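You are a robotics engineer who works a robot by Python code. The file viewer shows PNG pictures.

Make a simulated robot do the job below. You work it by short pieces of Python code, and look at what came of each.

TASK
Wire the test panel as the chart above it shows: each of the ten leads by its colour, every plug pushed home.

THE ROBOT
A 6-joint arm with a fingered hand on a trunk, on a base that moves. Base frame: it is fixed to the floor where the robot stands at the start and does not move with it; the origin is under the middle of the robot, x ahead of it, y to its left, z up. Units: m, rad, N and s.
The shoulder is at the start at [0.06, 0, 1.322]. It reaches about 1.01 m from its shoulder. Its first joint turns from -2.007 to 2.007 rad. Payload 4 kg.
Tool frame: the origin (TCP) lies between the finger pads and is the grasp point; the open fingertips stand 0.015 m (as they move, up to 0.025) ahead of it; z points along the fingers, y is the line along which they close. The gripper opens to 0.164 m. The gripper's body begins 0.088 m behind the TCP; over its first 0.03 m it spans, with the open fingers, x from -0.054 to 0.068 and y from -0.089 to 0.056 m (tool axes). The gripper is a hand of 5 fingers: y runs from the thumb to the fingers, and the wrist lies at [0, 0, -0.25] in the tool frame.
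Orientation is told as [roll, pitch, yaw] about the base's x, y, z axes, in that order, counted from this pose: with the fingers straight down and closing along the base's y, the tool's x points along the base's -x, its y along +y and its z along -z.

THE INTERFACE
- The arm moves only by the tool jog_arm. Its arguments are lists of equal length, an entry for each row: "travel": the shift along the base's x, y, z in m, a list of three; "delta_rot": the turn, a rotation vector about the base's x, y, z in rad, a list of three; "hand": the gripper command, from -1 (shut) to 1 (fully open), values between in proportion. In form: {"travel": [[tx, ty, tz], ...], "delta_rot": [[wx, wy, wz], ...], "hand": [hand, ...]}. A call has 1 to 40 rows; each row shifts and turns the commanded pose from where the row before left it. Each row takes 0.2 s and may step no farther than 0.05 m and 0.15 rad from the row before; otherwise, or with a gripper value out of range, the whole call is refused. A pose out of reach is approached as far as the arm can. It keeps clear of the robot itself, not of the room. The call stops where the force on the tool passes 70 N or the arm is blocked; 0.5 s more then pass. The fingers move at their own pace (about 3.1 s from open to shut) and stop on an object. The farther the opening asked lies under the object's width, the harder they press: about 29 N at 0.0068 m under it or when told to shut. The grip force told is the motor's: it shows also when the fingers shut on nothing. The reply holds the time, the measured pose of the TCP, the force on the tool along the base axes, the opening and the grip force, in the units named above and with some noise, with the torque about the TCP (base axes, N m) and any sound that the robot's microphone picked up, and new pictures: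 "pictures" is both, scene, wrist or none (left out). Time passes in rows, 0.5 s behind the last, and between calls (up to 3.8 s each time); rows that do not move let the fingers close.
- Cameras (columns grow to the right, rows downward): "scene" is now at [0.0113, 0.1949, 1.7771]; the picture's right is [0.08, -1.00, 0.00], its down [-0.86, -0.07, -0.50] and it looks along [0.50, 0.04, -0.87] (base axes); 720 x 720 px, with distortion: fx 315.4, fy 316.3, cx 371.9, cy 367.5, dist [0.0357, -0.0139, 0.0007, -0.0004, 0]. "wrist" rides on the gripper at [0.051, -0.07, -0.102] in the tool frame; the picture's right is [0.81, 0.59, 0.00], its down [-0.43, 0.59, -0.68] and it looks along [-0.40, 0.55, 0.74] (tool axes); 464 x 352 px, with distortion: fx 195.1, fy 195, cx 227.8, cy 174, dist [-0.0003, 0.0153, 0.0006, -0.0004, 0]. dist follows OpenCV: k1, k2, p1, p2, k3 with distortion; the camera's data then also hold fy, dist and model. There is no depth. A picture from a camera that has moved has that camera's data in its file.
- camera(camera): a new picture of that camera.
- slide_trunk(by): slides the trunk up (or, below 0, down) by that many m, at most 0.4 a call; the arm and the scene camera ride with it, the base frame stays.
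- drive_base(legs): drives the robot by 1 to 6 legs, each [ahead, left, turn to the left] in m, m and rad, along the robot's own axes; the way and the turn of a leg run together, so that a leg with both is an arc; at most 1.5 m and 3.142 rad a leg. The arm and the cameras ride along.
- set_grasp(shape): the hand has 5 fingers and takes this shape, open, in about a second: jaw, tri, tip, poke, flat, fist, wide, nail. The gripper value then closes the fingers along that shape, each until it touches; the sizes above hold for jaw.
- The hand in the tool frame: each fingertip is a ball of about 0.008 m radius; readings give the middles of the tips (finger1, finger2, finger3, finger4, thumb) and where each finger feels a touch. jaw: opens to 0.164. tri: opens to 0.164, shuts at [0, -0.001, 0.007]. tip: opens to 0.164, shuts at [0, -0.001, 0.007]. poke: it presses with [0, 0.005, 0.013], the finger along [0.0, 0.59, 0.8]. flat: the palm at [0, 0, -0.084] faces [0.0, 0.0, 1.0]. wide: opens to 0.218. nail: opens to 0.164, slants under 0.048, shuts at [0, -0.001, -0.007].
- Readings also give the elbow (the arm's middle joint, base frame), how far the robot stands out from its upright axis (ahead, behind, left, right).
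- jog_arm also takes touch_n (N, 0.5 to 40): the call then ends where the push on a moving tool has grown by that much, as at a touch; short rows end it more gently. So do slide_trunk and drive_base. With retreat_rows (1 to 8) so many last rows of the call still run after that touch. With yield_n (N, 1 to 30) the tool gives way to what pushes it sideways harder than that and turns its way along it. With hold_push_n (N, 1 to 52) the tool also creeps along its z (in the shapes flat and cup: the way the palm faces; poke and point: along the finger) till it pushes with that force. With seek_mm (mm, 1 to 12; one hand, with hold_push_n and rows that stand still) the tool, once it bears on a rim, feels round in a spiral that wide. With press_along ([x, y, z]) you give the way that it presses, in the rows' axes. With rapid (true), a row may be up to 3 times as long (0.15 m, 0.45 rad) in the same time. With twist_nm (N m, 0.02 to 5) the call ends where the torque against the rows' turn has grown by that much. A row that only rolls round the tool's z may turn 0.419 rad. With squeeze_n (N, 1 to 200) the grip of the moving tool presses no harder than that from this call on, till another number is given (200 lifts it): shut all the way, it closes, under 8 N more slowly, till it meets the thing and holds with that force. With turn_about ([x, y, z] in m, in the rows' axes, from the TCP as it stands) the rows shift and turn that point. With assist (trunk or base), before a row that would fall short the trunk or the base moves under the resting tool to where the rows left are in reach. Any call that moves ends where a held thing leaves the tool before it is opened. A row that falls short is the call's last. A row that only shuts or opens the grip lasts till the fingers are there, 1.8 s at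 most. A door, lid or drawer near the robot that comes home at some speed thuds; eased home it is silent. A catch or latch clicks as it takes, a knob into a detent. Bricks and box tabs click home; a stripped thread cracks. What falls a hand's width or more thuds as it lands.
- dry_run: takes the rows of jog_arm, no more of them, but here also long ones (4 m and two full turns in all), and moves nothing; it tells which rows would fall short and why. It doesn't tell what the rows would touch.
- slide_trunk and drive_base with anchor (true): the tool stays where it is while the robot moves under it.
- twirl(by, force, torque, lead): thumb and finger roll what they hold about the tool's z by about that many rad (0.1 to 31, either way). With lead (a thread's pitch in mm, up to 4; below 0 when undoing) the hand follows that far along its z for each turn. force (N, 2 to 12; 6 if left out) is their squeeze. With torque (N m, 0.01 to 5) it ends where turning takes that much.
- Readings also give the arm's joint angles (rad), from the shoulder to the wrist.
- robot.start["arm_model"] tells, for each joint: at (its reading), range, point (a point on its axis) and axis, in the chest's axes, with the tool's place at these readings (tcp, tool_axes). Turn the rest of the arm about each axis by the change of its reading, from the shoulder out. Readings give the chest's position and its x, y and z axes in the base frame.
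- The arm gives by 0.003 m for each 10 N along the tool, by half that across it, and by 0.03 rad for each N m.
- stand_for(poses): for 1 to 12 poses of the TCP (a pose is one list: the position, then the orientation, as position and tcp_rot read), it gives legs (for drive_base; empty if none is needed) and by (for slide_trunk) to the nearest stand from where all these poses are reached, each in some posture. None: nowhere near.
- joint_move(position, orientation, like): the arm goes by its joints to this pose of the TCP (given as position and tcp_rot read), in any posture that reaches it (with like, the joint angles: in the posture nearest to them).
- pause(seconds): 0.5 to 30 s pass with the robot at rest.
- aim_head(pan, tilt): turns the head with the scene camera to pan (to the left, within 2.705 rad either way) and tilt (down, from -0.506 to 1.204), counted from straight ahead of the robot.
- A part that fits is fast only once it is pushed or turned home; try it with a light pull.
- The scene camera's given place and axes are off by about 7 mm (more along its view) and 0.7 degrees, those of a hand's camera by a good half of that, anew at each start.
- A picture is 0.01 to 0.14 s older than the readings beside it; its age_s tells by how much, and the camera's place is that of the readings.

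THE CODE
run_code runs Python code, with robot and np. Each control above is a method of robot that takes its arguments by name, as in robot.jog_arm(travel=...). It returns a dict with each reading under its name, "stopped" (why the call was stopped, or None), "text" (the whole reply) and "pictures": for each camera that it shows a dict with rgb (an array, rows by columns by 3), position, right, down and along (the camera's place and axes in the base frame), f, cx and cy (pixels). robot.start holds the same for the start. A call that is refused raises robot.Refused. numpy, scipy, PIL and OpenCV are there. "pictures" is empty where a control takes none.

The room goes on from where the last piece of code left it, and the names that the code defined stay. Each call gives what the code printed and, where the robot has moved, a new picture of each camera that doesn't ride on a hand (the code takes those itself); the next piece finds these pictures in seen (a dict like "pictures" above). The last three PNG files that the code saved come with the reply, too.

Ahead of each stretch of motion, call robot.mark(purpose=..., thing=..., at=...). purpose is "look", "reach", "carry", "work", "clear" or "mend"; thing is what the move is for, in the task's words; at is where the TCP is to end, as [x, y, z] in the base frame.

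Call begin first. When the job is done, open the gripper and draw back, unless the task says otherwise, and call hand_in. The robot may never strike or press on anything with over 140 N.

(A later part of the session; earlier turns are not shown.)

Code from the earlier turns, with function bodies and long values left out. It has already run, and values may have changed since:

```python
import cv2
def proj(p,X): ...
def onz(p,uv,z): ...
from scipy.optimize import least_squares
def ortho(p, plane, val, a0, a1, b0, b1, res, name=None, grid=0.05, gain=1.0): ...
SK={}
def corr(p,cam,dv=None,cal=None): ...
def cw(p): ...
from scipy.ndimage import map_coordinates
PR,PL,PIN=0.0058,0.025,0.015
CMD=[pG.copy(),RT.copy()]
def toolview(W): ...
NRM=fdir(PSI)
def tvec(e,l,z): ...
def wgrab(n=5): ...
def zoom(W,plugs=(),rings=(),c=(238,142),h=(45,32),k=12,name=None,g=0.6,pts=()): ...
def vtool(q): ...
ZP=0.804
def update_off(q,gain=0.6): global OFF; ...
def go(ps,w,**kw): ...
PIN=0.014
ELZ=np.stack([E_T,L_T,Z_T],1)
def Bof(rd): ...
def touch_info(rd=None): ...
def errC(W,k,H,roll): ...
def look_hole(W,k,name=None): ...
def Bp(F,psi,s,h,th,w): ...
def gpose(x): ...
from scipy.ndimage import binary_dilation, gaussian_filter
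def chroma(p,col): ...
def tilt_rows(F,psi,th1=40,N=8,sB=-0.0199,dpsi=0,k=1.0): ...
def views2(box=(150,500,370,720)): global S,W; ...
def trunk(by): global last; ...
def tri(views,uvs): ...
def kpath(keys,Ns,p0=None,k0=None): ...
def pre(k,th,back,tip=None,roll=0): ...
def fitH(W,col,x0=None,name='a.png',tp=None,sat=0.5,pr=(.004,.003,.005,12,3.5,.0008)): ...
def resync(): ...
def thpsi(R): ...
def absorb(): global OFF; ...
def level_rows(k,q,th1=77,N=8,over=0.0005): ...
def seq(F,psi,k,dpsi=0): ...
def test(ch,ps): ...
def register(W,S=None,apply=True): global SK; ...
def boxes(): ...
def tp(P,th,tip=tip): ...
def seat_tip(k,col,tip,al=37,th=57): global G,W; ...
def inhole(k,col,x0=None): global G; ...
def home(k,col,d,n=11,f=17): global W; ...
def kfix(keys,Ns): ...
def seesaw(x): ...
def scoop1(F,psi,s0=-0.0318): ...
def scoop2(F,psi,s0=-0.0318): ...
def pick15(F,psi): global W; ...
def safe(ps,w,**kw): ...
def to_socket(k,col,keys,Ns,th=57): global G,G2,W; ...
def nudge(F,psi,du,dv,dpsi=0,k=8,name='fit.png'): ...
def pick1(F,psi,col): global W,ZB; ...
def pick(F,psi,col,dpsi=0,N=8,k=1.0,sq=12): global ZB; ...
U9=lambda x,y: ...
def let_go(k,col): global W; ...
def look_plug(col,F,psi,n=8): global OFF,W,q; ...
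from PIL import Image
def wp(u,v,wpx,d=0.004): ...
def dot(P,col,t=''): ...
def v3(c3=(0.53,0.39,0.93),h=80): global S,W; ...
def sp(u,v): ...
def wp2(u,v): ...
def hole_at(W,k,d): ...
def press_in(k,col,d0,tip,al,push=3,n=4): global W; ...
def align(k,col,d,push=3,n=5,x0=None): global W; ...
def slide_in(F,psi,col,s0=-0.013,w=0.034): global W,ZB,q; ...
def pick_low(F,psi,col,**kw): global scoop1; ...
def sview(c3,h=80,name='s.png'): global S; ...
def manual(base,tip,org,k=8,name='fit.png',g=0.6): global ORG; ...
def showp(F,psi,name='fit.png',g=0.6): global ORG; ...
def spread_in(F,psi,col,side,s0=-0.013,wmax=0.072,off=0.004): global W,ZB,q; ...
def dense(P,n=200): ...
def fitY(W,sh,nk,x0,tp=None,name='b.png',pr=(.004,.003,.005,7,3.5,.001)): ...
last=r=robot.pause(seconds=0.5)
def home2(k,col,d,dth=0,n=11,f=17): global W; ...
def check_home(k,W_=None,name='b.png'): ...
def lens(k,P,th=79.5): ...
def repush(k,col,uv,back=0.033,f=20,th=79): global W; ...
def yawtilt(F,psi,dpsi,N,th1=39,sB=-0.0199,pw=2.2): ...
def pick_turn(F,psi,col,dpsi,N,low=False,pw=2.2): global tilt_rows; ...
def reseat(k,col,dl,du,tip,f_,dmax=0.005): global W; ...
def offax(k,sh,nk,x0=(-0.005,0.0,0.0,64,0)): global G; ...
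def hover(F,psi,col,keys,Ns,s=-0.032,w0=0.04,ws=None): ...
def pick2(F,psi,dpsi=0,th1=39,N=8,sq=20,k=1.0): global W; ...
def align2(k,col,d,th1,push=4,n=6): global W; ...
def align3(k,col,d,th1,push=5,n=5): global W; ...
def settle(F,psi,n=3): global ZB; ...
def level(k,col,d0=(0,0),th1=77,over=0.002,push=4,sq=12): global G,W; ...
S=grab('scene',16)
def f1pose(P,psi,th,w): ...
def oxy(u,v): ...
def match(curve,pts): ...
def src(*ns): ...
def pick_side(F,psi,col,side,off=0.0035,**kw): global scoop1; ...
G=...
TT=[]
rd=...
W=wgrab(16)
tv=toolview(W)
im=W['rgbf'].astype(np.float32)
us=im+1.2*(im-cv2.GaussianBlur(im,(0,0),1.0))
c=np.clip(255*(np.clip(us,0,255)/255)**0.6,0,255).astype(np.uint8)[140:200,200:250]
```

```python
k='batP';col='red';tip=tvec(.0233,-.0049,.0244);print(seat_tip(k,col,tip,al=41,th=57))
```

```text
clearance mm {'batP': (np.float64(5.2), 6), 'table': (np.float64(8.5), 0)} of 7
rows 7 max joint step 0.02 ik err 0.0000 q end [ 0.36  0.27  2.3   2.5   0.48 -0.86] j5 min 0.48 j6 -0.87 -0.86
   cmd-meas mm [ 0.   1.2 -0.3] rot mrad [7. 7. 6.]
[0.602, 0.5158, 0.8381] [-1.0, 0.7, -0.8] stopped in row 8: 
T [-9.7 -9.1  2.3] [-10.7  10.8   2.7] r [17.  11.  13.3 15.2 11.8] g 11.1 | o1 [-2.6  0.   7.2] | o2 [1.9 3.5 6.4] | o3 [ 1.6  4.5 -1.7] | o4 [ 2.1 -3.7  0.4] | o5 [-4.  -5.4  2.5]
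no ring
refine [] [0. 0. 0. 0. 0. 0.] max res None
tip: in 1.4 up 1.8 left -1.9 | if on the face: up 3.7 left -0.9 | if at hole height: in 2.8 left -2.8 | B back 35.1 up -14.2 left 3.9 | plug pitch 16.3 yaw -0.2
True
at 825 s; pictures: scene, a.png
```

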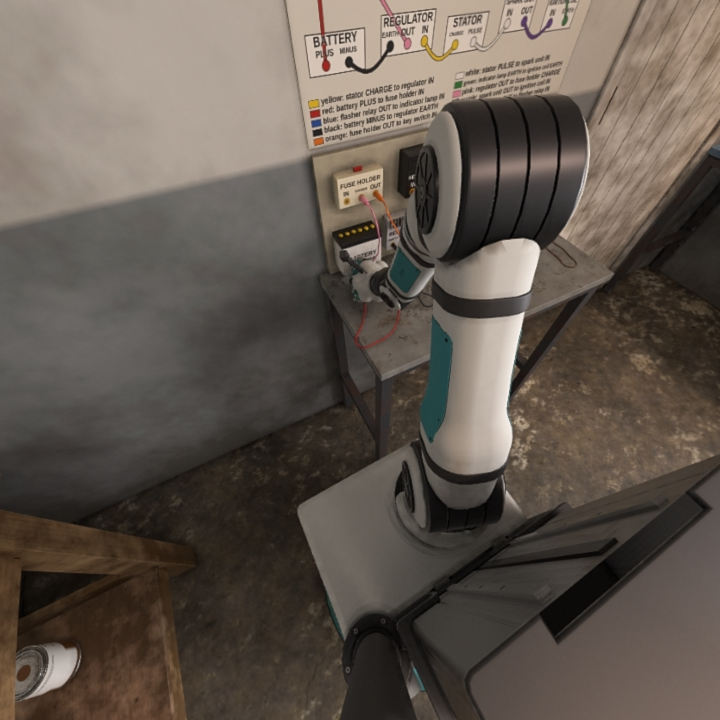

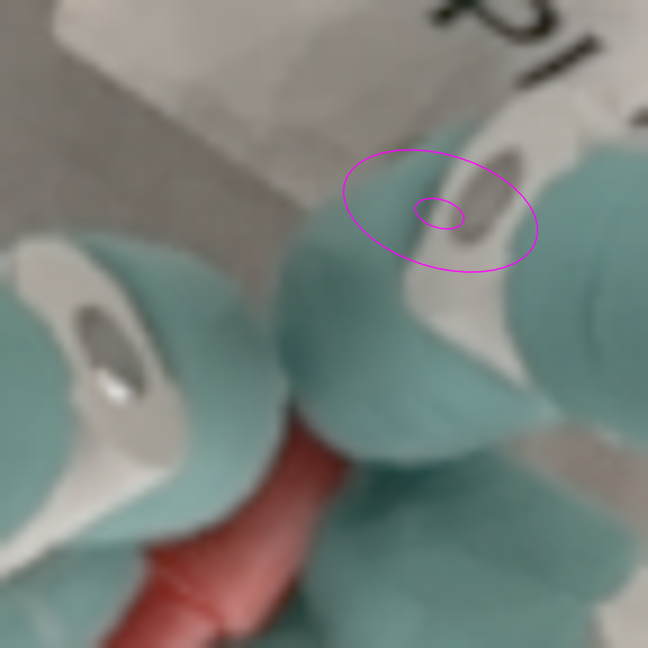

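```python
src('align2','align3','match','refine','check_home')
Image.fromarray(np.clip(255*(W['rgbf']/255)**0.75,0,255).astype(np.uint8)).resize((928,704),Image.BICUBIC).save('w.png')
```

```text
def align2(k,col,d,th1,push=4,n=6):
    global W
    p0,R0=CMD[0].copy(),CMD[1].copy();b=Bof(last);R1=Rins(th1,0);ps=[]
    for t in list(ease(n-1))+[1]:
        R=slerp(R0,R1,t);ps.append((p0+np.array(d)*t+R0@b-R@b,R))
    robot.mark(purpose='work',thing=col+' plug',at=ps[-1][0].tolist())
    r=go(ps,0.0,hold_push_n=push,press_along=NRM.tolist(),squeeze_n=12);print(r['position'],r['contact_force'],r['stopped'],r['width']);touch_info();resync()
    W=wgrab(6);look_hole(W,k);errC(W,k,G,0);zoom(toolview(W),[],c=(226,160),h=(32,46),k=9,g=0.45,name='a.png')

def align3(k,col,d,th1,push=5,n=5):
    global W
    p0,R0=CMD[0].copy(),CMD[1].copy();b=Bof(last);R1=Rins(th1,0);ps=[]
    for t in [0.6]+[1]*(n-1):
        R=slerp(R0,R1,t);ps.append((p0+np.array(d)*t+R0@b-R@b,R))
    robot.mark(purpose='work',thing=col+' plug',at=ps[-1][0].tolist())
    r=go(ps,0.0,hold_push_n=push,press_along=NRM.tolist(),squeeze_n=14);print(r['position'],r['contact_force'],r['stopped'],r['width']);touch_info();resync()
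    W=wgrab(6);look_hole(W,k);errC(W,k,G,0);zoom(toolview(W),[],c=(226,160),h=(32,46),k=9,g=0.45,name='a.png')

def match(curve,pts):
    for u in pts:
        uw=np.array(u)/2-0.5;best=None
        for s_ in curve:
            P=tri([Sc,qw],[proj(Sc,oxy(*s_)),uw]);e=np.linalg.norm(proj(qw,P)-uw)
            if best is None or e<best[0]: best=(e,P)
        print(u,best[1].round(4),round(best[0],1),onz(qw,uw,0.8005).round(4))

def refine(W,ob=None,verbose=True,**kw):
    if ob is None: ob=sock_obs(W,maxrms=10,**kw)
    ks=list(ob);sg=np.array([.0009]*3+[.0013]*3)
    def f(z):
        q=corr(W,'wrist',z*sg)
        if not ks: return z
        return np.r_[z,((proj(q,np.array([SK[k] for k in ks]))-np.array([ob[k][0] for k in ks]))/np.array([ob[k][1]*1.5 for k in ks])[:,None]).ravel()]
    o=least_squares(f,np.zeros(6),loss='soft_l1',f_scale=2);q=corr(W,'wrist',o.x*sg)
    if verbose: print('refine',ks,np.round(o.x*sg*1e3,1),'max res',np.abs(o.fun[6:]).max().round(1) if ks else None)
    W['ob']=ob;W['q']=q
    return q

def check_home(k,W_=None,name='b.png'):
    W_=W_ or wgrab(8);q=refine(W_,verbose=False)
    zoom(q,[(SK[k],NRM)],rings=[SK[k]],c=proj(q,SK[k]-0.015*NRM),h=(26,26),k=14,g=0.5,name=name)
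at 825 s; pictures: w.png
```

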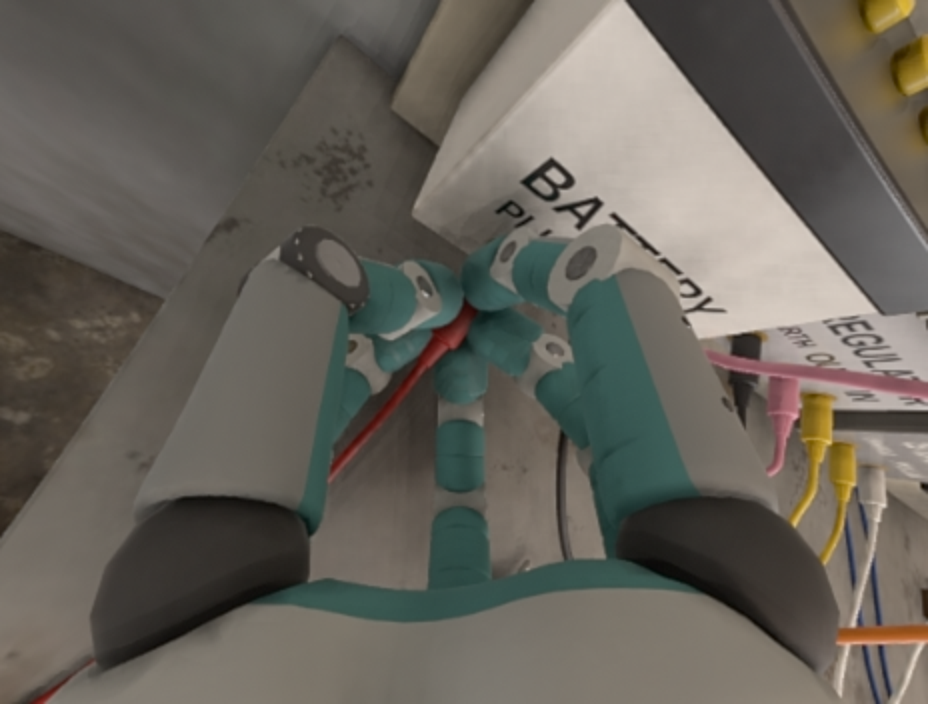

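```python
def face_map(im0,im1,p0,p1,pt,box):
    g0=im0.astype(np.float32).mean(2);g1=im1.astype(np.float32).mean(2)
    A,_=cv2.estimateAffine2D(np.float32(p1),np.float32(p0),method=cv2.LMEDS);H=np.vstack([A,[0,0,1]])
    Y,X=np.mgrid[0:g1.shape[0],0:g1.shape[1]];m=np.zeros(g1.shape,np.uint8);cv2.fillPoly(m,[np.int32(box)],1);P=np.c_[X[m>0],Y[m>0]].astype(float);v=g1[m>0];c=P.mean(0)
    def Hm(z):
        D=np.array([[1+z[0]*.01,z[1]*.01,z[2]],[z[3]*.01,1+z[4]*.01,z[5]],[z[6]*1e-4,z[7]*1e-4,1]]);T=np.array([[1,0,c[0]],[0,1,c[1]],[0,0,1.]]);return H@T@D@np.linalg.inv(T)
    z=np.zeros(10)
    for s in(1.5,0.6):
        a=gaussian_filter(g0,s);v=gaussian_filter(g1,s)[m>0]
        def f(z):
            U=np.c_[P,np.ones(len(P))]@Hm(z).T;U=U[:,:2]/U[:,2:];return np.r_[(map_coordinates(a,[U[:,1],U[:,0]],order=1)*(1+0.1*z[8])+5*z[9]-v)/8,z[:8]*0.3]
        o=least_squares(f,z,loss='soft_l1',diff_step=None,x_scale=1.0,jac=lambda z:np.array([(f(z+0.05*e)-f(z-0.05*e))/0.1 for e in np.eye(10)]).T);z=o.x
    u=np.linalg.inv(Hm(z))@np.r_[pt,1];print('rms',o.fun.std().round(2),z.round(1));return u[:2]/u[2]
im0=im
ys,xs=np.mgrid[95:116,243:270];sub=im0[95:116,243:270];ye=np.clip((sub[...,0]-sub[...,2])-35,0,None);ye=(cv2.morphologyEx((ye>10).astype(np.uint8),cv2.MORPH_CLOSE,np.ones((7,7)))>0)
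print('ring centroid',xs[ye].mean(),ys[ye].mean());dk=np.clip(np.percentile(sub.mean(2),12)-sub.mean(2),0,None)*ye;print('hole',(xs*dk).sum()/dk.sum(),(ys*dk).sum()/dk.sum())
pt=np.array([(xs*dk).sum()/dk.sum(),(ys*dk).sum()/dk.sum()])
u=face_map(im0,W['rgbf'],np.array([(418,75),(385,113),(548,195),(314,128)])/1.5,np.array([(552,158),(508,200),(725,317),(414,213)])/2,pt,np.array([(430,205),(545,130),(740,290),(725,325),(640,235),(540,222),(500,222),(465,240)])/2)
d=u-proj(cw(W),SK[k]);print(u,d);hole_at(W,k,d);errC(W,k,dict(tip=tip,f=G['f']),0)
```

```text
ring centroid 255.91869918699186 104.3821138211382
hole 254.54766726657118 104.61654964455276
rms 2.88 [  0.7  -1.5   0.3  -2.2  14.    0.4   9.  -12.2   0.3  -3.8]
[253.9732 122.8781] [ 5.6319 -4.388 ]
refine ['batP'] [-3.8  2.8  0.7 -0.5 -0.5 -0.1] max res 0.4
tip: in -2.1 up -1.1 left 0.1 | if on the face: up -4.0 left -1.4 | if at hole height: in -3.0 left 0.7 | B back 38.7 up -17.1 left 5.5 | plug pitch 15.9 yaw -10.6
at 825 s; pictures: none, as the robot has not moved
```

```python
LF=np.cross([0,0,1.],NRM)
def face(q_,img,k,l0=-0.06,l1=0.04,u0=-0.02,u1=0.06,res=0.0002,dep=0.0):
    Lg,Ug=np.meshgrid(np.arange(l1,l0,-res),np.arange(u1,u0,-res));X=SK[k]+dep*NRM+Lg[...,None]*LF+Ug[...,None]*np.array([0,0,1.])
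    uv=proj(q_,X.reshape(-1,3)).reshape(Lg.shape+(2,)).astype(np.float32);return cv2.remap(img.astype(np.float32),uv[...,0],uv[...,1],cv2.INTER_CUBIC)
q1=cw(W);q0=dict(q1);q0['position']=np.array(q1['position'])+np.array([0.587-0.602,0.5134-0.5158,0.8358-0.8381])
print(pt-proj(q0,SK[k]))
A=face(q0,im0,k);B=face(q1,W['rgbf'],k)
Image.fromarray(np.clip(np.vstack([A,B])*1.15,0,255).astype(np.uint8)).save('a.png')
```

```text
[ 1.5885 -2.9477]
at 825 s; pictures: a.png
```

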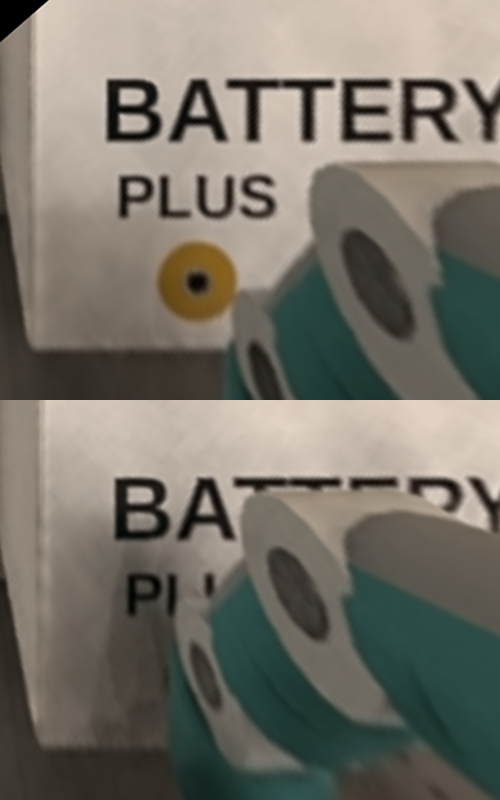

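```python
t=A.mean(2)[70:150,98:228].astype(np.float32);r_=cv2.matchTemplate(B.mean(2)[50:170,78:248].astype(np.float32),t,cv2.TM_CCOEFF_NORMED);_,mx,_,loc=cv2.minMaxLoc(r_);print(mx,np.array(loc)-20)
sh=np.array(loc)-20;X=SK[k]+(0.04-(197.3+sh[0])*0.0002)*LF+(0.06-(282+sh[1])*0.0002)*np.array([0,0,1.]);d=proj(q1,X)-proj(q1,SK[k]);print(d)
hole_at(W,k,d);errC(W,k,dict(tip=tip,f=G['f']),0);zoom(W['q'],[],rings=[SK[k]],c=(232,150),h=(36,46),k=9,g=0.5,name='a.png');print(last['position'],last['contact_force'],vtool(W['q'])[0],vtool(q1)[0])
```

```text
0.9566913843154907 [ 8 -1]
[ 4.326  -1.0469]
refine ['batP'] [-2.9  0.6  0.3 -0.2 -0.5 -0.1] max res 0.4
tip: in 0.1 up -0.1 left 0.5 | if on the face: up -0.0 left 0.5 | if at hole height: in -0.0 left 0.5 | B back 36.5 up -16.1 left 5.9 | plug pitch 15.9 yaw -10.6
[0.602, 0.5158, 0.8381] [-1.0, 0.7, -0.8] [0.6021 0.5186 0.8352] [0.6035 0.5166 0.8371]
at 825 s; pictures: a.png
```

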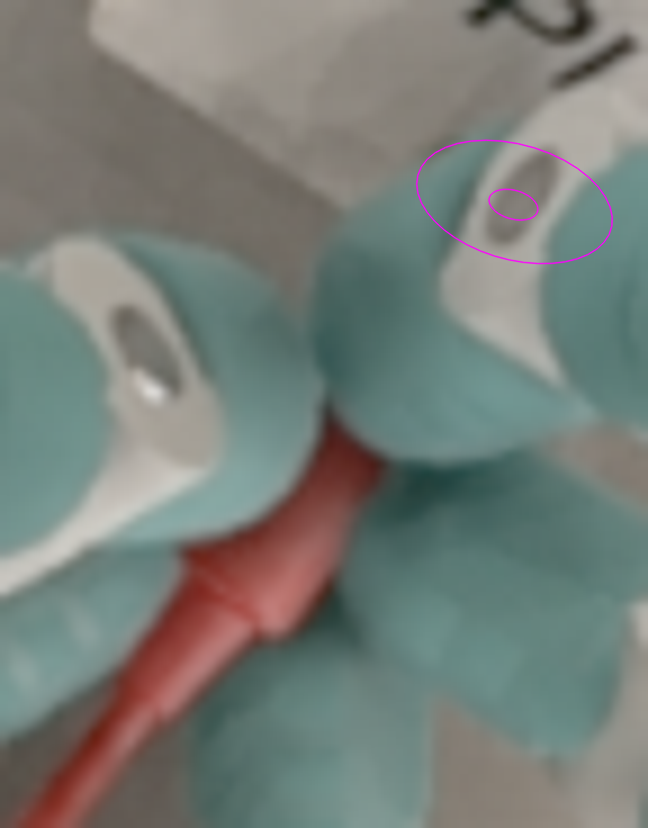

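```python
Ref={'A':A,'ring':(197.3,282)}
def hole_by_face(W,k,box=(70,150,98,228),pr=True):
    q1=cw(W);B=face(q1,W['rgbf'],k);y0,y1,x0,x1=box;m=25
    r_=cv2.matchTemplate(B.mean(2)[y0-m:y1+m,x0-m:x1+m].astype(np.float32),Ref['A'].mean(2)[y0:y1,x0:x1].astype(np.float32),cv2.TM_CCOEFF_NORMED);_,mx,_,loc=cv2.minMaxLoc(r_);sh=np.array(loc)-m
    X=SK[k]+(0.04-(Ref['ring'][0]+sh[0])*0.0002)*LF+(0.06-(Ref['ring'][1]+sh[1])*0.0002)*np.array([0,0,1.]);d=proj(q1,X)-proj(q1,SK[k]);print('match',round(mx,2),sh,d.round(1));hole_at(W,k,d);return B
robot.mark(purpose='work',thing='red plug',at=(CMD[0]+0.003*NRM).tolist())
r=go([(CMD[0].copy(),CMD[1].copy())]*3,0.0,hold_push_n=3.5,press_along=NRM.tolist());print(r['position'],r['contact_force'],r['stopped']);touch_info()
W=wgrab(6);B=hole_by_face(W,k);errC(W,k,dict(tip=tip,f=G['f']),0);zoom(toolview(W),[],c=(226,160),h=(32,46),k=9,g=0.45,name='a.png')
```

```text
cmd-meas mm [0. 0. 0.] rot mrad [ 7. 11.  6.]
[0.6033, 0.5149, 0.8374] [-3.4, -1.1, 2.0] None
T [-9.7 -9.1  2.3] [-10.7  10.8   2.7] r [17.  11.  13.3 15.2 11.8] g 10.8 | o1 [-2.5  0.5  9.2] | o2 [1.1 2.9 8.3] | o3 [ 2.4  4.5 -1.7] | o4 [ 1.6 -4.   0.5] | o5 [-1.8 -4.8  1.3]
match 0.95 [13 -4] [ 5.9 -0.6]
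refine ['batP'] [-4.   0.3  0.3 -0.1 -0.5 -0.1] max res 0.4
tip: in 0.9 up 0.2 left 0.2 | if on the face: up 1.4 left 0.8 | if at hole height: in 1.0 left 0.1 | B back 35.6 up -15.8 left 5.7 | plug pitch 15.9 yaw -10.6
at 826 s; pictures: scene, a.png
```

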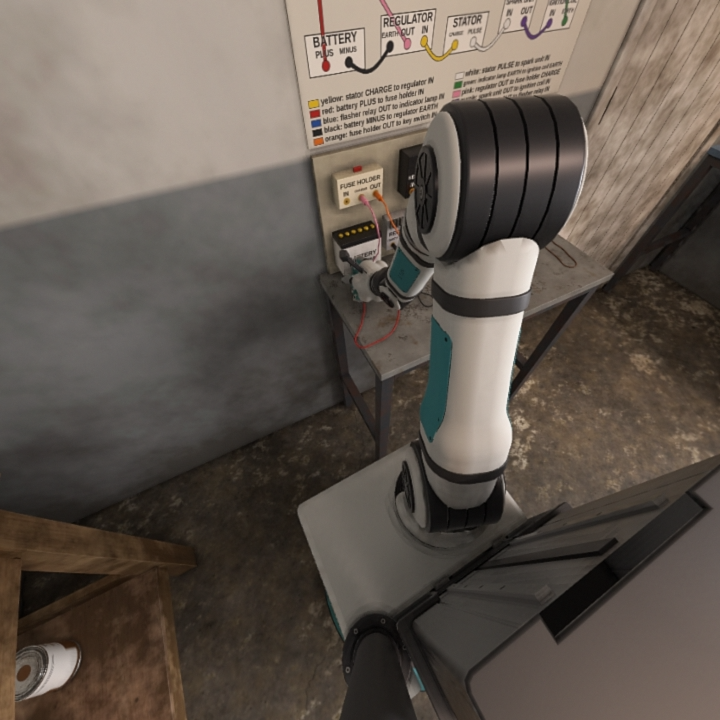

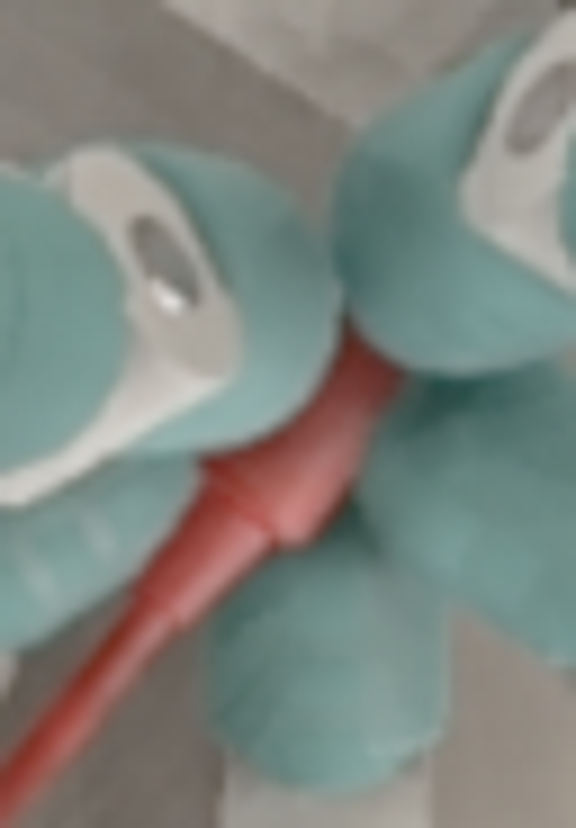

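```python
resync();print(level(k,col,(0,0),over=0.006,th1=75,sq=10));B=hole_by_face(W,k,box=(70,150,98,170));Image.fromarray(np.clip(B*1.15,0,255).astype(np.uint8)).save('b.png')
```

```text
shift [-0.1 -5.6 10.7]
   cmd-meas mm [0. 0. 0.] rot mrad [-4. -2. -1.]
[0.6058, 0.511, 0.8471] [-2.5, 0.1, -1.7] None 0.0257
T [-9.4 -8.5  2.4] [-11.1   9.4   3.1] r [10.3 10.3 12.7 14.6 12. ] g 9.5 | o1 [-6.5 -0.1  0.9] | o2 [-3.7  2.7  0.9] | o3 [ 3.7  3.7 -0.1] | o4 [ 4.2 -3.9 -1.8] | o5 [-3.5 -4.4  0.1]
ring [ 3.1 -0.9] [0.48 0.17] 14 hole [1.  4.5] 5
refine ['batP'] [-1.8  0.5  0.1 -0.2 -0.4 -0.1] max res 1.0
tip: in 0.7 up 18.8 left -5.4 | if on the face: up 19.2 left -5.1 | if at hole height: in 26.7 left -18.5 | B back 29.3 up -6.7 left 0.2 | plug pitch 31.2 yaw -10.5
True
match 0.99 [6 1] [ 3.2 -1.9]
refine ['batP'] [-2.3  1.3  0.2 -0.4 -0.5 -0.1] max res 0.4
at 828 s; pictures: scene, a.png, b.png
```

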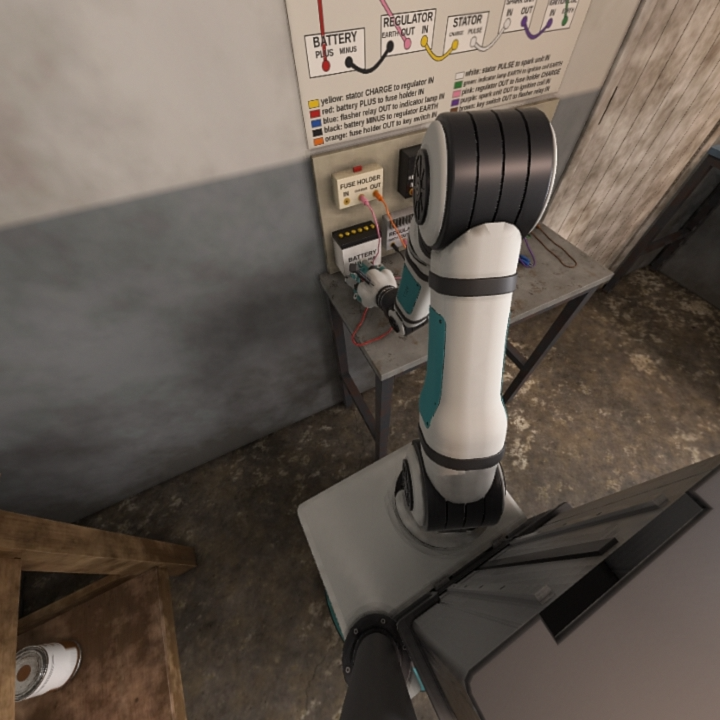

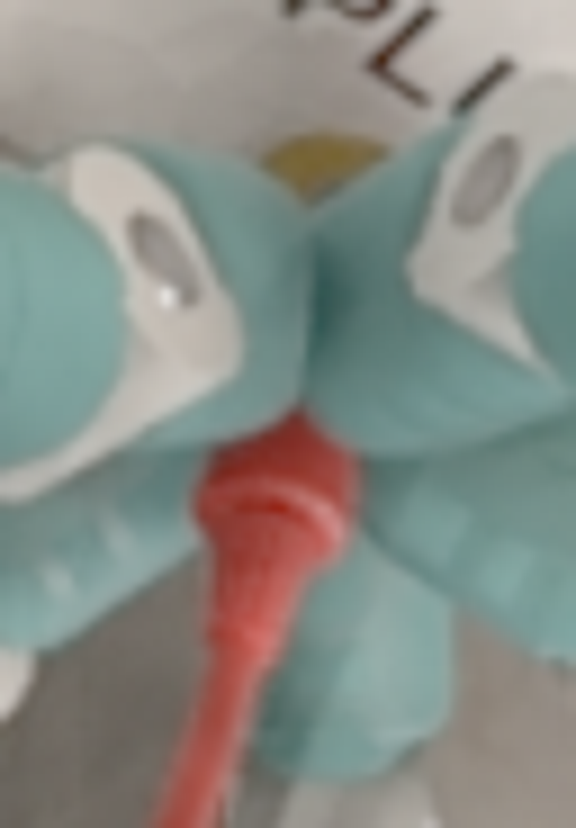

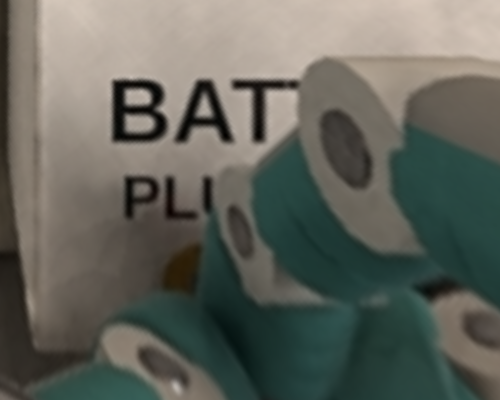

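```python
d=offax(k,U9(270,527),U9(240,648),x0=(-0.003,0,0,72,0));print(d*1e3)
```

```text
shoulder [-3.8  1.3 -5.1] alpha 76.8 yaw -2.0 D 12.1 tip [ 5.1 -0.1 32.8] a 17.4 [ 0.3  0.1 -0.1  0.3 -0.1 -0.7  0.5  0.5 -0.5  0.2 -0.1]
shoulder back 35.9 up 0.9 left 1.0
tip: in 3.1 up -0.4 left -0.2 | if on the face: up 2.2 left 1.1 | if at hole height: in 2.6 left -0.0 | B back 30.0 up -7.5 left 0.2 | plug pitch -2.0 yaw -1.9
[-0.0257 -0.9811 -0.8571]
at 828 s; pictures: b.png
```

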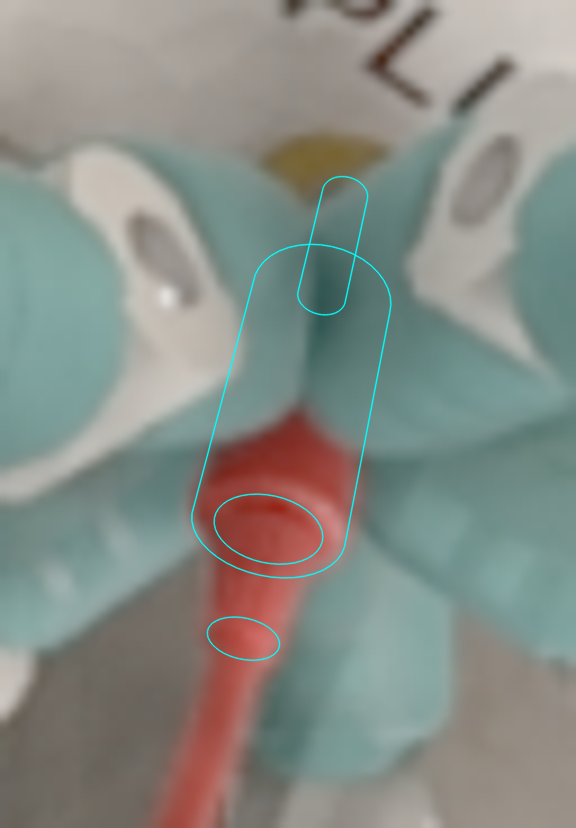

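```python
print(home2(k,col,d,dth=2,n=13,f=20))
```

```text
theta 74.5 76.5
   cmd-meas mm [0. 0. 0.] rot mrad [-6.  7. -1.]
[0.6162, 0.5096, 0.8471] [-21.6, 1.5, 1.3] None HEARD snap
T [-9.4 -8.5  2.4] [-9.6  9.6  2.7] r [ 8.3  9.4 12.7 13.6  9.7] g 16.1 | o1 [-3.5 -0.3  1.2] | o2 [-2.3  4.5  0.5] | o3 [ 3.7  4.5 -0.9] | o4 [ 2.8 -4.3 -0.7] | o5 [-1.8 -2.5  1. ]
True
at 831 s; pictures: scene
```

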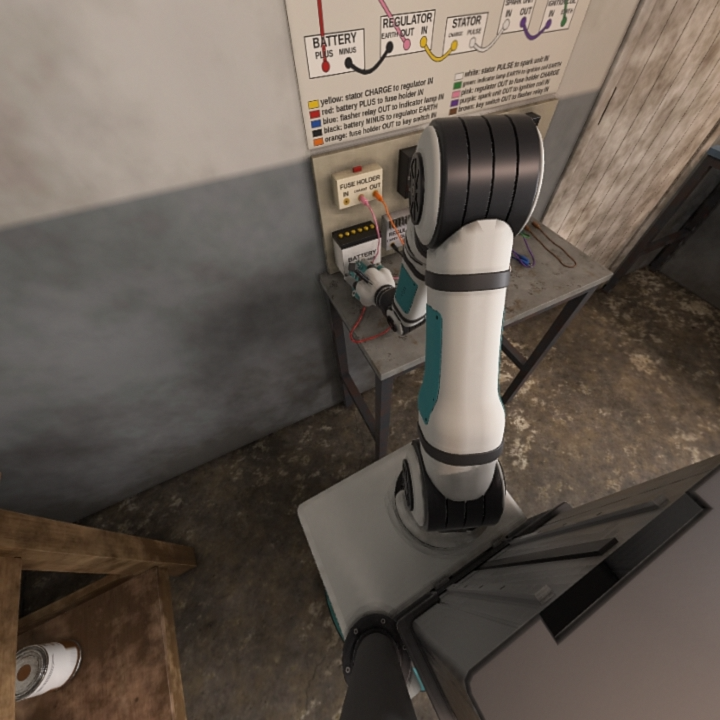

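```python
let_go(k,col);v3((0.5,0.5,0.83),h=70);print(CMD[0],thpsi(CMD[1]))
```

```text
cmd-meas mm [-1.  -0.9 -0.1] rot mrad [-2.  9.  3.]
[0.5927, 0.5109, 0.8508] [0.3, 0.2, -0.4]
[0.5928 0.5115 0.8508] (np.float64(-1.1781896306801742), np.float64(74.09280840416056))
at 832 s; pictures: scene, b.png, s.png, w.png
```

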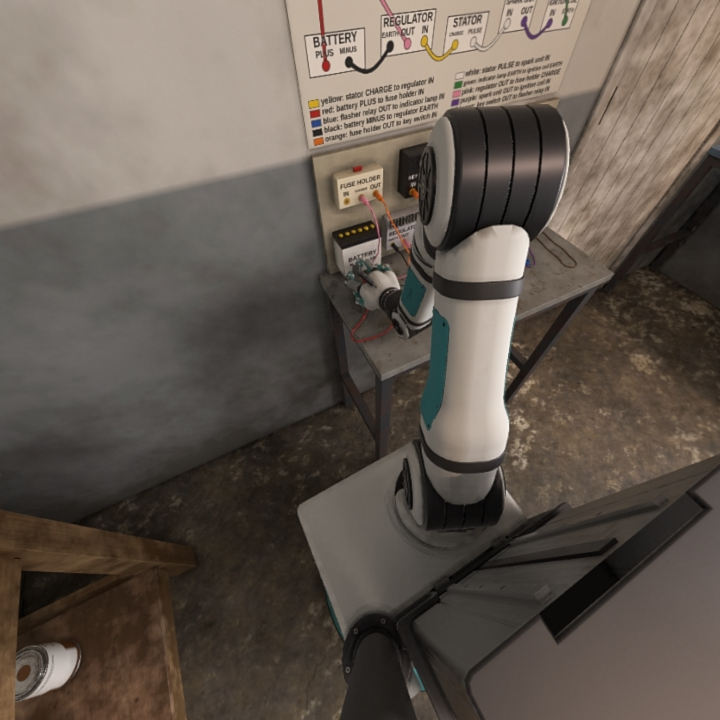

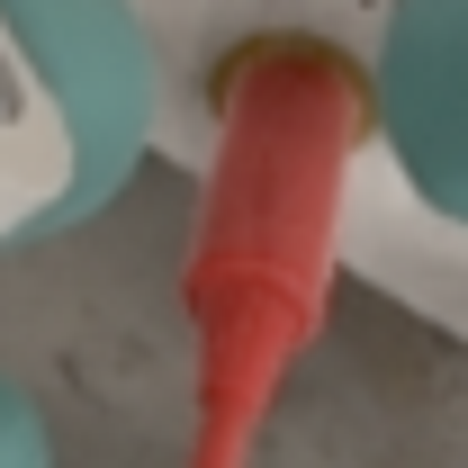

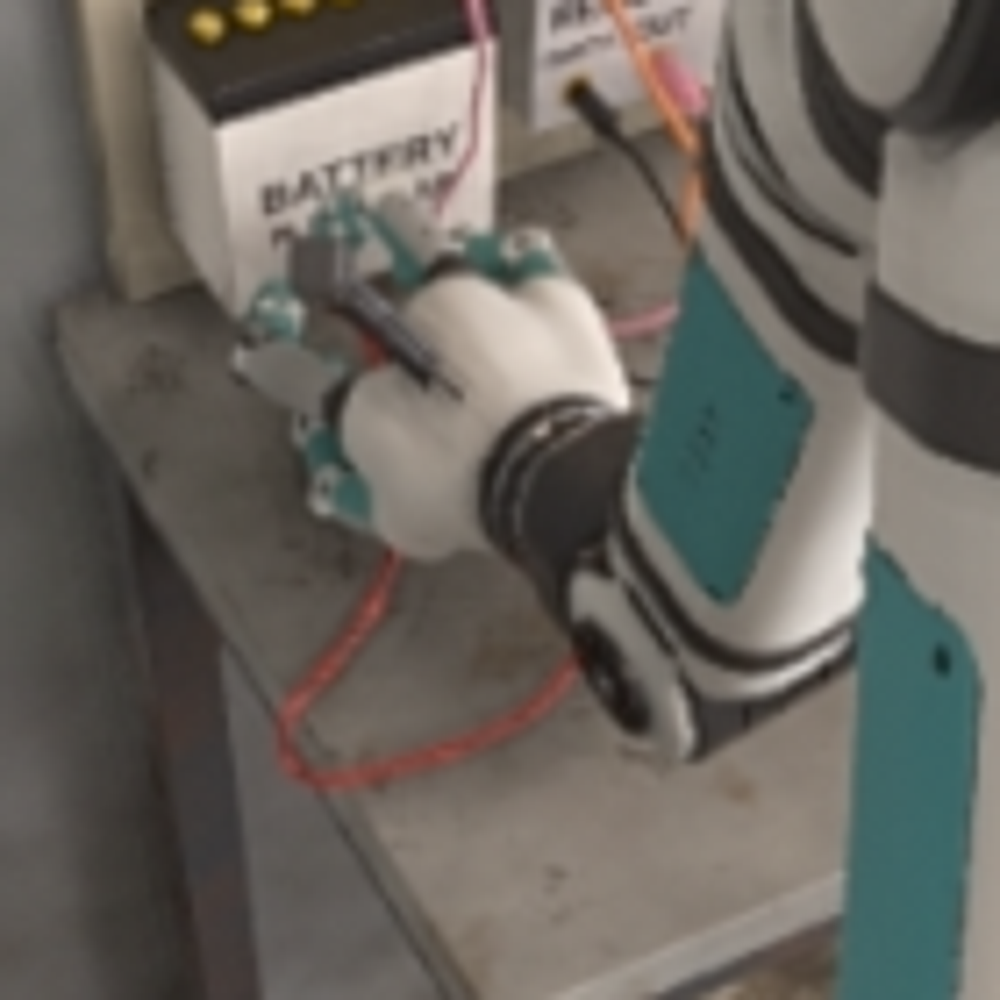

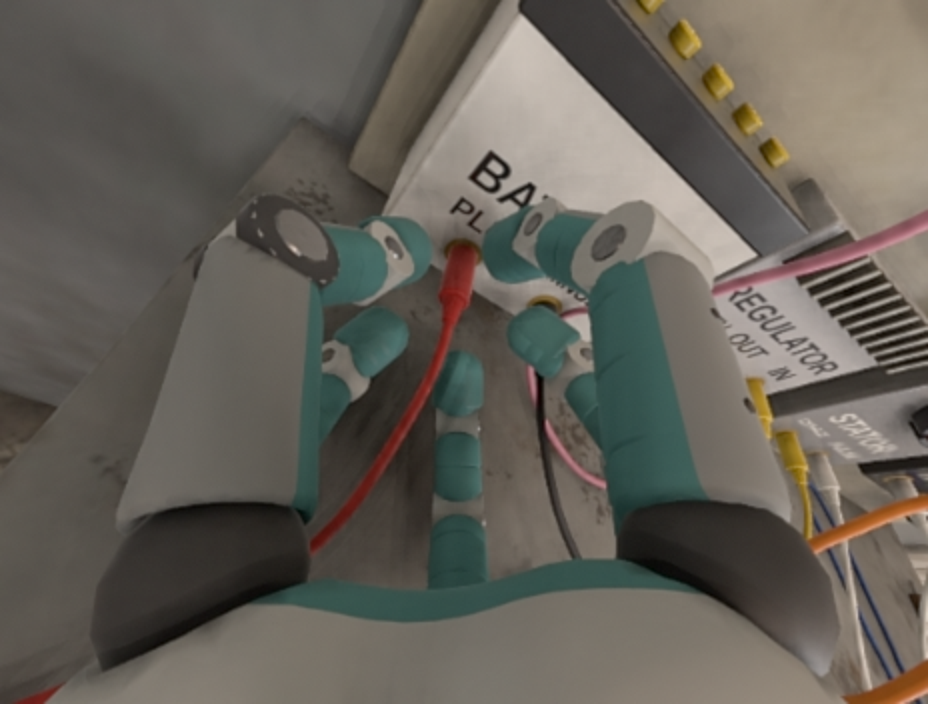

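```python
ps=kfix([(0.565,0.512,0.866,1,69),(0.515,0.505,0.888,8,47),(0.48,0.485,0.878,0,20)],[3,5,6])
print(np.array([x[0] for x in ps]).round(3)[::2])
if safe(ps,0.04):
    robot.mark(purpose='reach',thing='red plug',at=ps[-1][0].tolist())
    r=go(ps,0.04);print(r['position'],r['contact_force'],r['stopped']);touch_info();v3((0.5,0.5,0.83),h=70)
```

```text
[[0.588 0.512 0.853]
 [0.565 0.512 0.866]
 [0.542 0.511 0.879]
 [0.524 0.508 0.887]
 [0.506 0.501 0.888]
 [0.491 0.492 0.883]
 [0.481 0.486 0.879]]
clearance mm {'table': (np.float64(7.7), 0)} of 14
rows 14 max joint step 0.33 ik err 0.0000 q end [0.45 0.02 2.17 0.25 0.65 1.26] j5 min 0.47 j6 -1.07 1.26
   cmd-meas mm [ 1.   1.7 -0.3] rot mrad [6. 7. 1.]
[0.479, 0.4833, 0.8783] [0.3, 0.0, -1.0] None
T [-23.8 -16.9   7.4] [-22.4  17.5   6.8] r [28.7 28.1 29.2 28.4 28.3] g 0.1
at 835 s; pictures: scene, s.png, w.png
```

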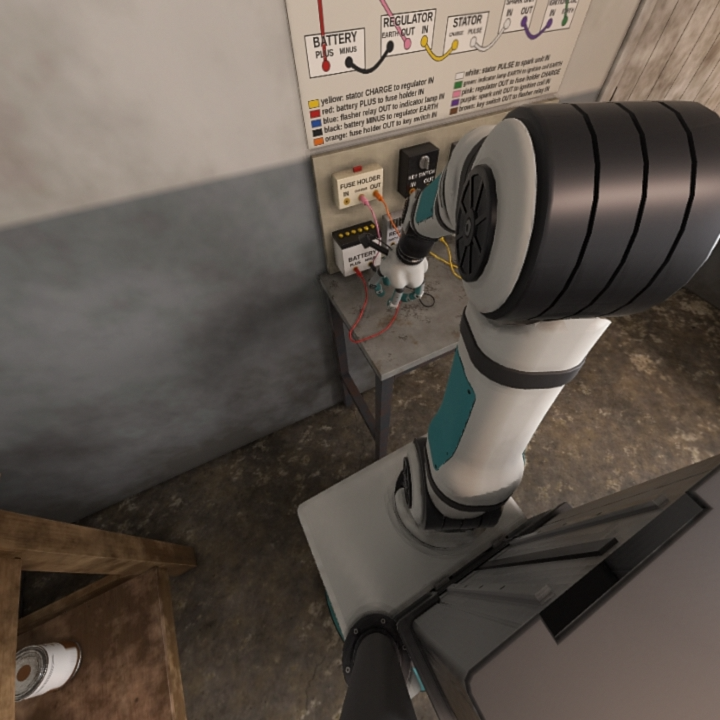

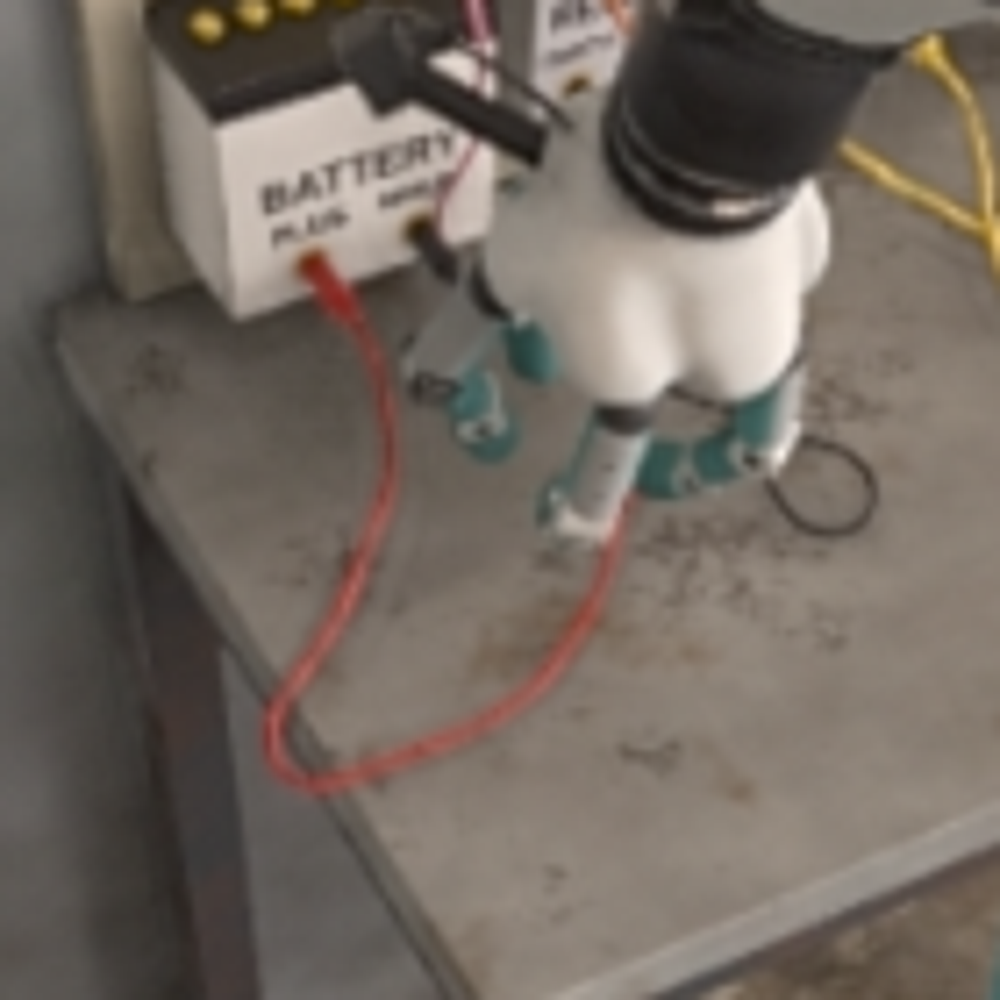

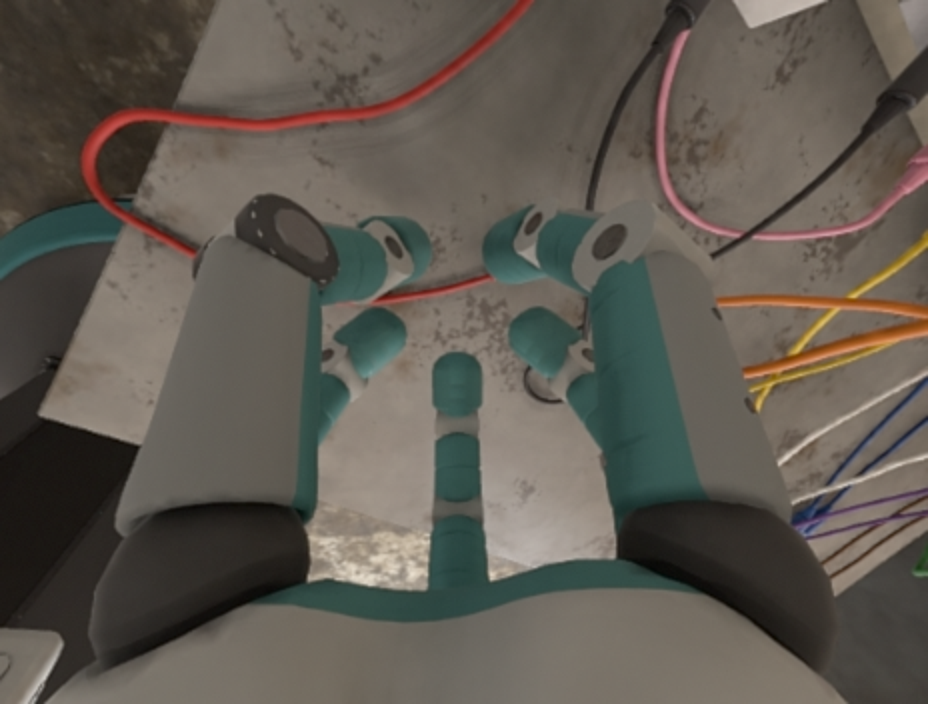

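```python
q=cw(W)
for u in((370,302),(430,293),(490,280),(590,205),(588,300),(740,237),(668,190)): print(u,onz(q,np.array(u)/2,0.801).round(4))
Sc=corr(S,'scene');ortho(Sc,'z',0.802,0.33,0.62,0.35,0.66,0.0004,'o.png',gain=1.3);ortho(q,'z',0.802,0.33,0.62,0.35,0.66,0.0004,'a.png',gain=1.3)
```

```text
(370, 302) [0.4514 0.4995 0.801 ]
(430, 293) [0.4713 0.4751 0.801 ]
(490, 280) [0.494  0.4509 0.801 ]
(590, 205) [0.5545 0.428  0.801 ]
(588, 300) [0.5152 0.3922 0.801 ]
(740, 237) [0.5944 0.3336 0.801 ]
(668, 190) [0.5852 0.3948 0.801 ]
at 835 s; pictures: o.png, a.png
```

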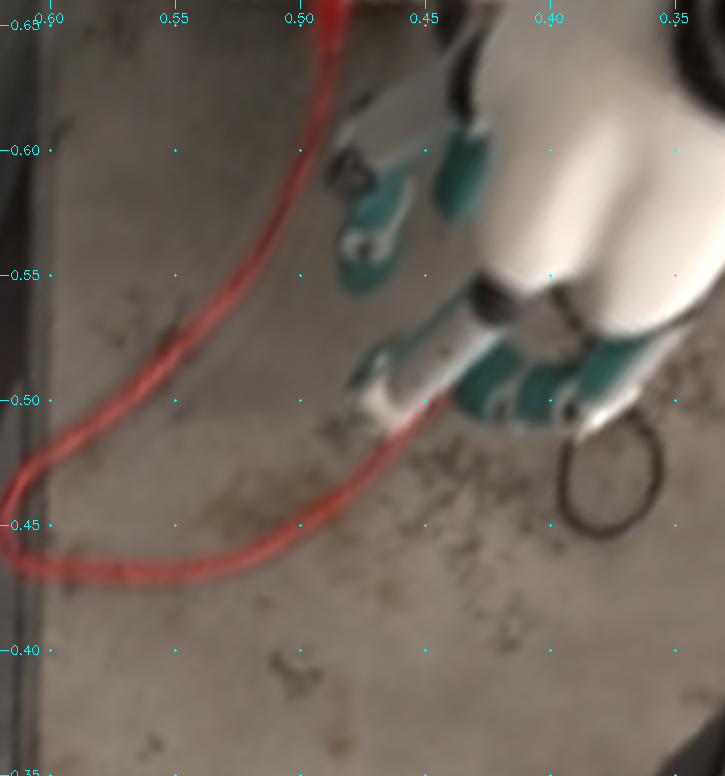

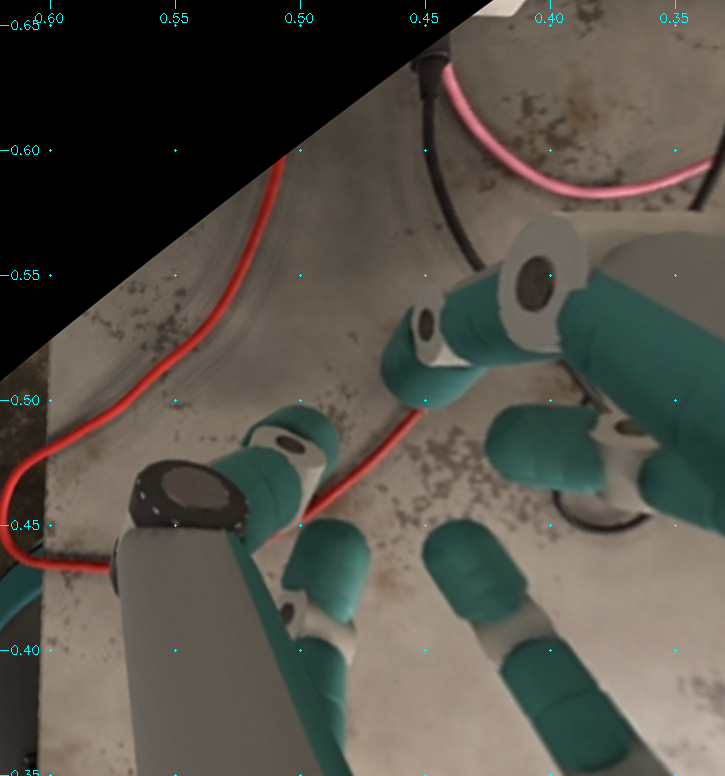

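```python
resync();C=np.array([0.4713,0.4751,ZP]);pc=-48.
ph,Rh=Bp(C,pc,0,0.014,10,0.003);ps=kfix([(*ph,pc,10)],[9]);ws=list(np.linspace(0.034,0.003,6))+[0.003]*3
if safe(ps,ws):
    robot.mark(purpose='reach',thing='red lead',at=ph.tolist())
    r=go(ps,ws,squeeze_n=10);print(r['position'],r['contact_force'],r['stopped']);touch_info();W=wgrab(5);q=cw(W);update_off(q,1.0);absorb()
    ortho(q,'z',0.8005,0.40,0.54,0.41,0.55,0.0002,'a.png',grid=0.02,gain=1.3);P,R=vtool(q);print(P+R@Bof(W['rd']))
```

```text
clearance mm {} of 9
rows 9 max joint step 0.21 ik err 0.0000 q end [ 0.36  0.18  2.08 -0.12  0.73  2.44] j5 min 0.63 j6 1.3 2.44
   cmd-meas mm [-0.8  0.9 -0.9] rot mrad [8. 6. 4.]
[0.4762, 0.4697, 0.8313] [0.8, -0.5, -0.1] None
T [-8.7 -7.3 12. ] [-7.7  4.1 11.3] r [10.9  9.1 11.3  8.7  8.9] g 9.1
vis-cmd [ 0.9 -0.4 -0.6] OFF [ 0.9 -0.4 -0.6]
[0.4711 0.4735 0.8168]
at 838 s; pictures: scene, a.png
```

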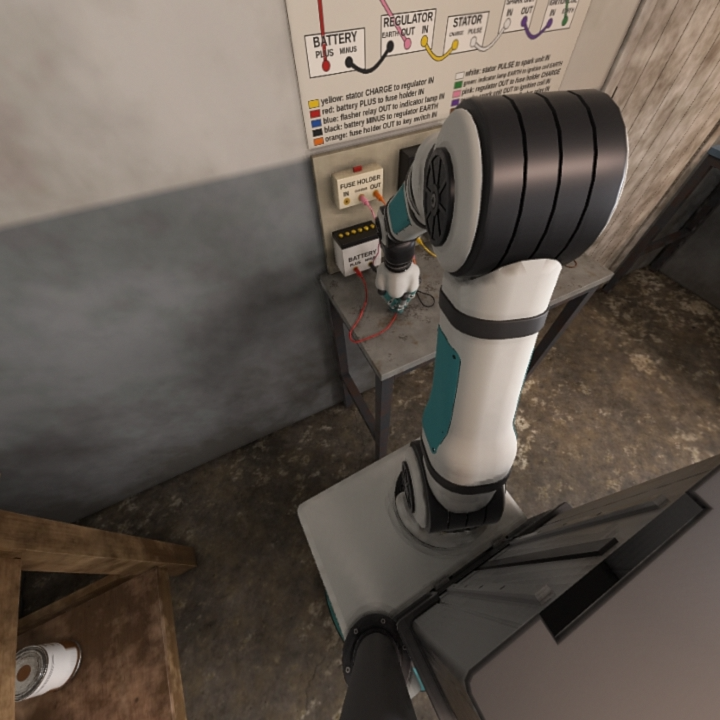

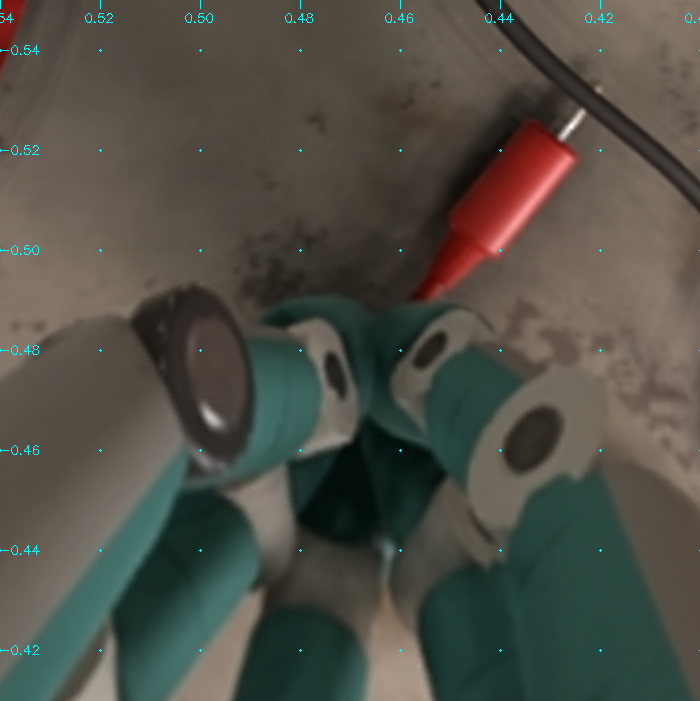

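```python
p0,R0=CMD[0].copy(),CMD[1].copy();p1=p0+np.array([0.0007,0.0007,-0.0065])
robot.mark(purpose='work',thing='red lead',at=(p1+[-0.066,0.046,0]).tolist())
r=go([(p0+(p1-p0)*t,R0) for t in(0.6,1)],0.003);print(r['position'],r['contact_force']);
p1=CMD[0].copy()
r=go([(p1,R0)]*2,0.003,hold_push_n=2.5,press_along=[0,0,-1]);print(r['position'],r['contact_force'],r.get('mean force'));touch_info()
```

```text
cmd-meas mm [ 0.2 -2.  -0. ] rot mrad [8. 6. 2.]
[0.4768, 0.4728, 0.8233] [-0.5, 0.0, -0.3]
   cmd-meas mm [0. 0. 0.] rot mrad [8. 6. 2.]
[0.4754, 0.4725, 0.8216] [-0.3, -0.8, 0.2] [-0.09, -0.03, 0.34]
T [-7.  -6.4 11. ] [-7.8  3.6 11. ] r [10.8  8.6  9.5  8.6  6.9] g 9.8
at 839 s; pictures: scene
```

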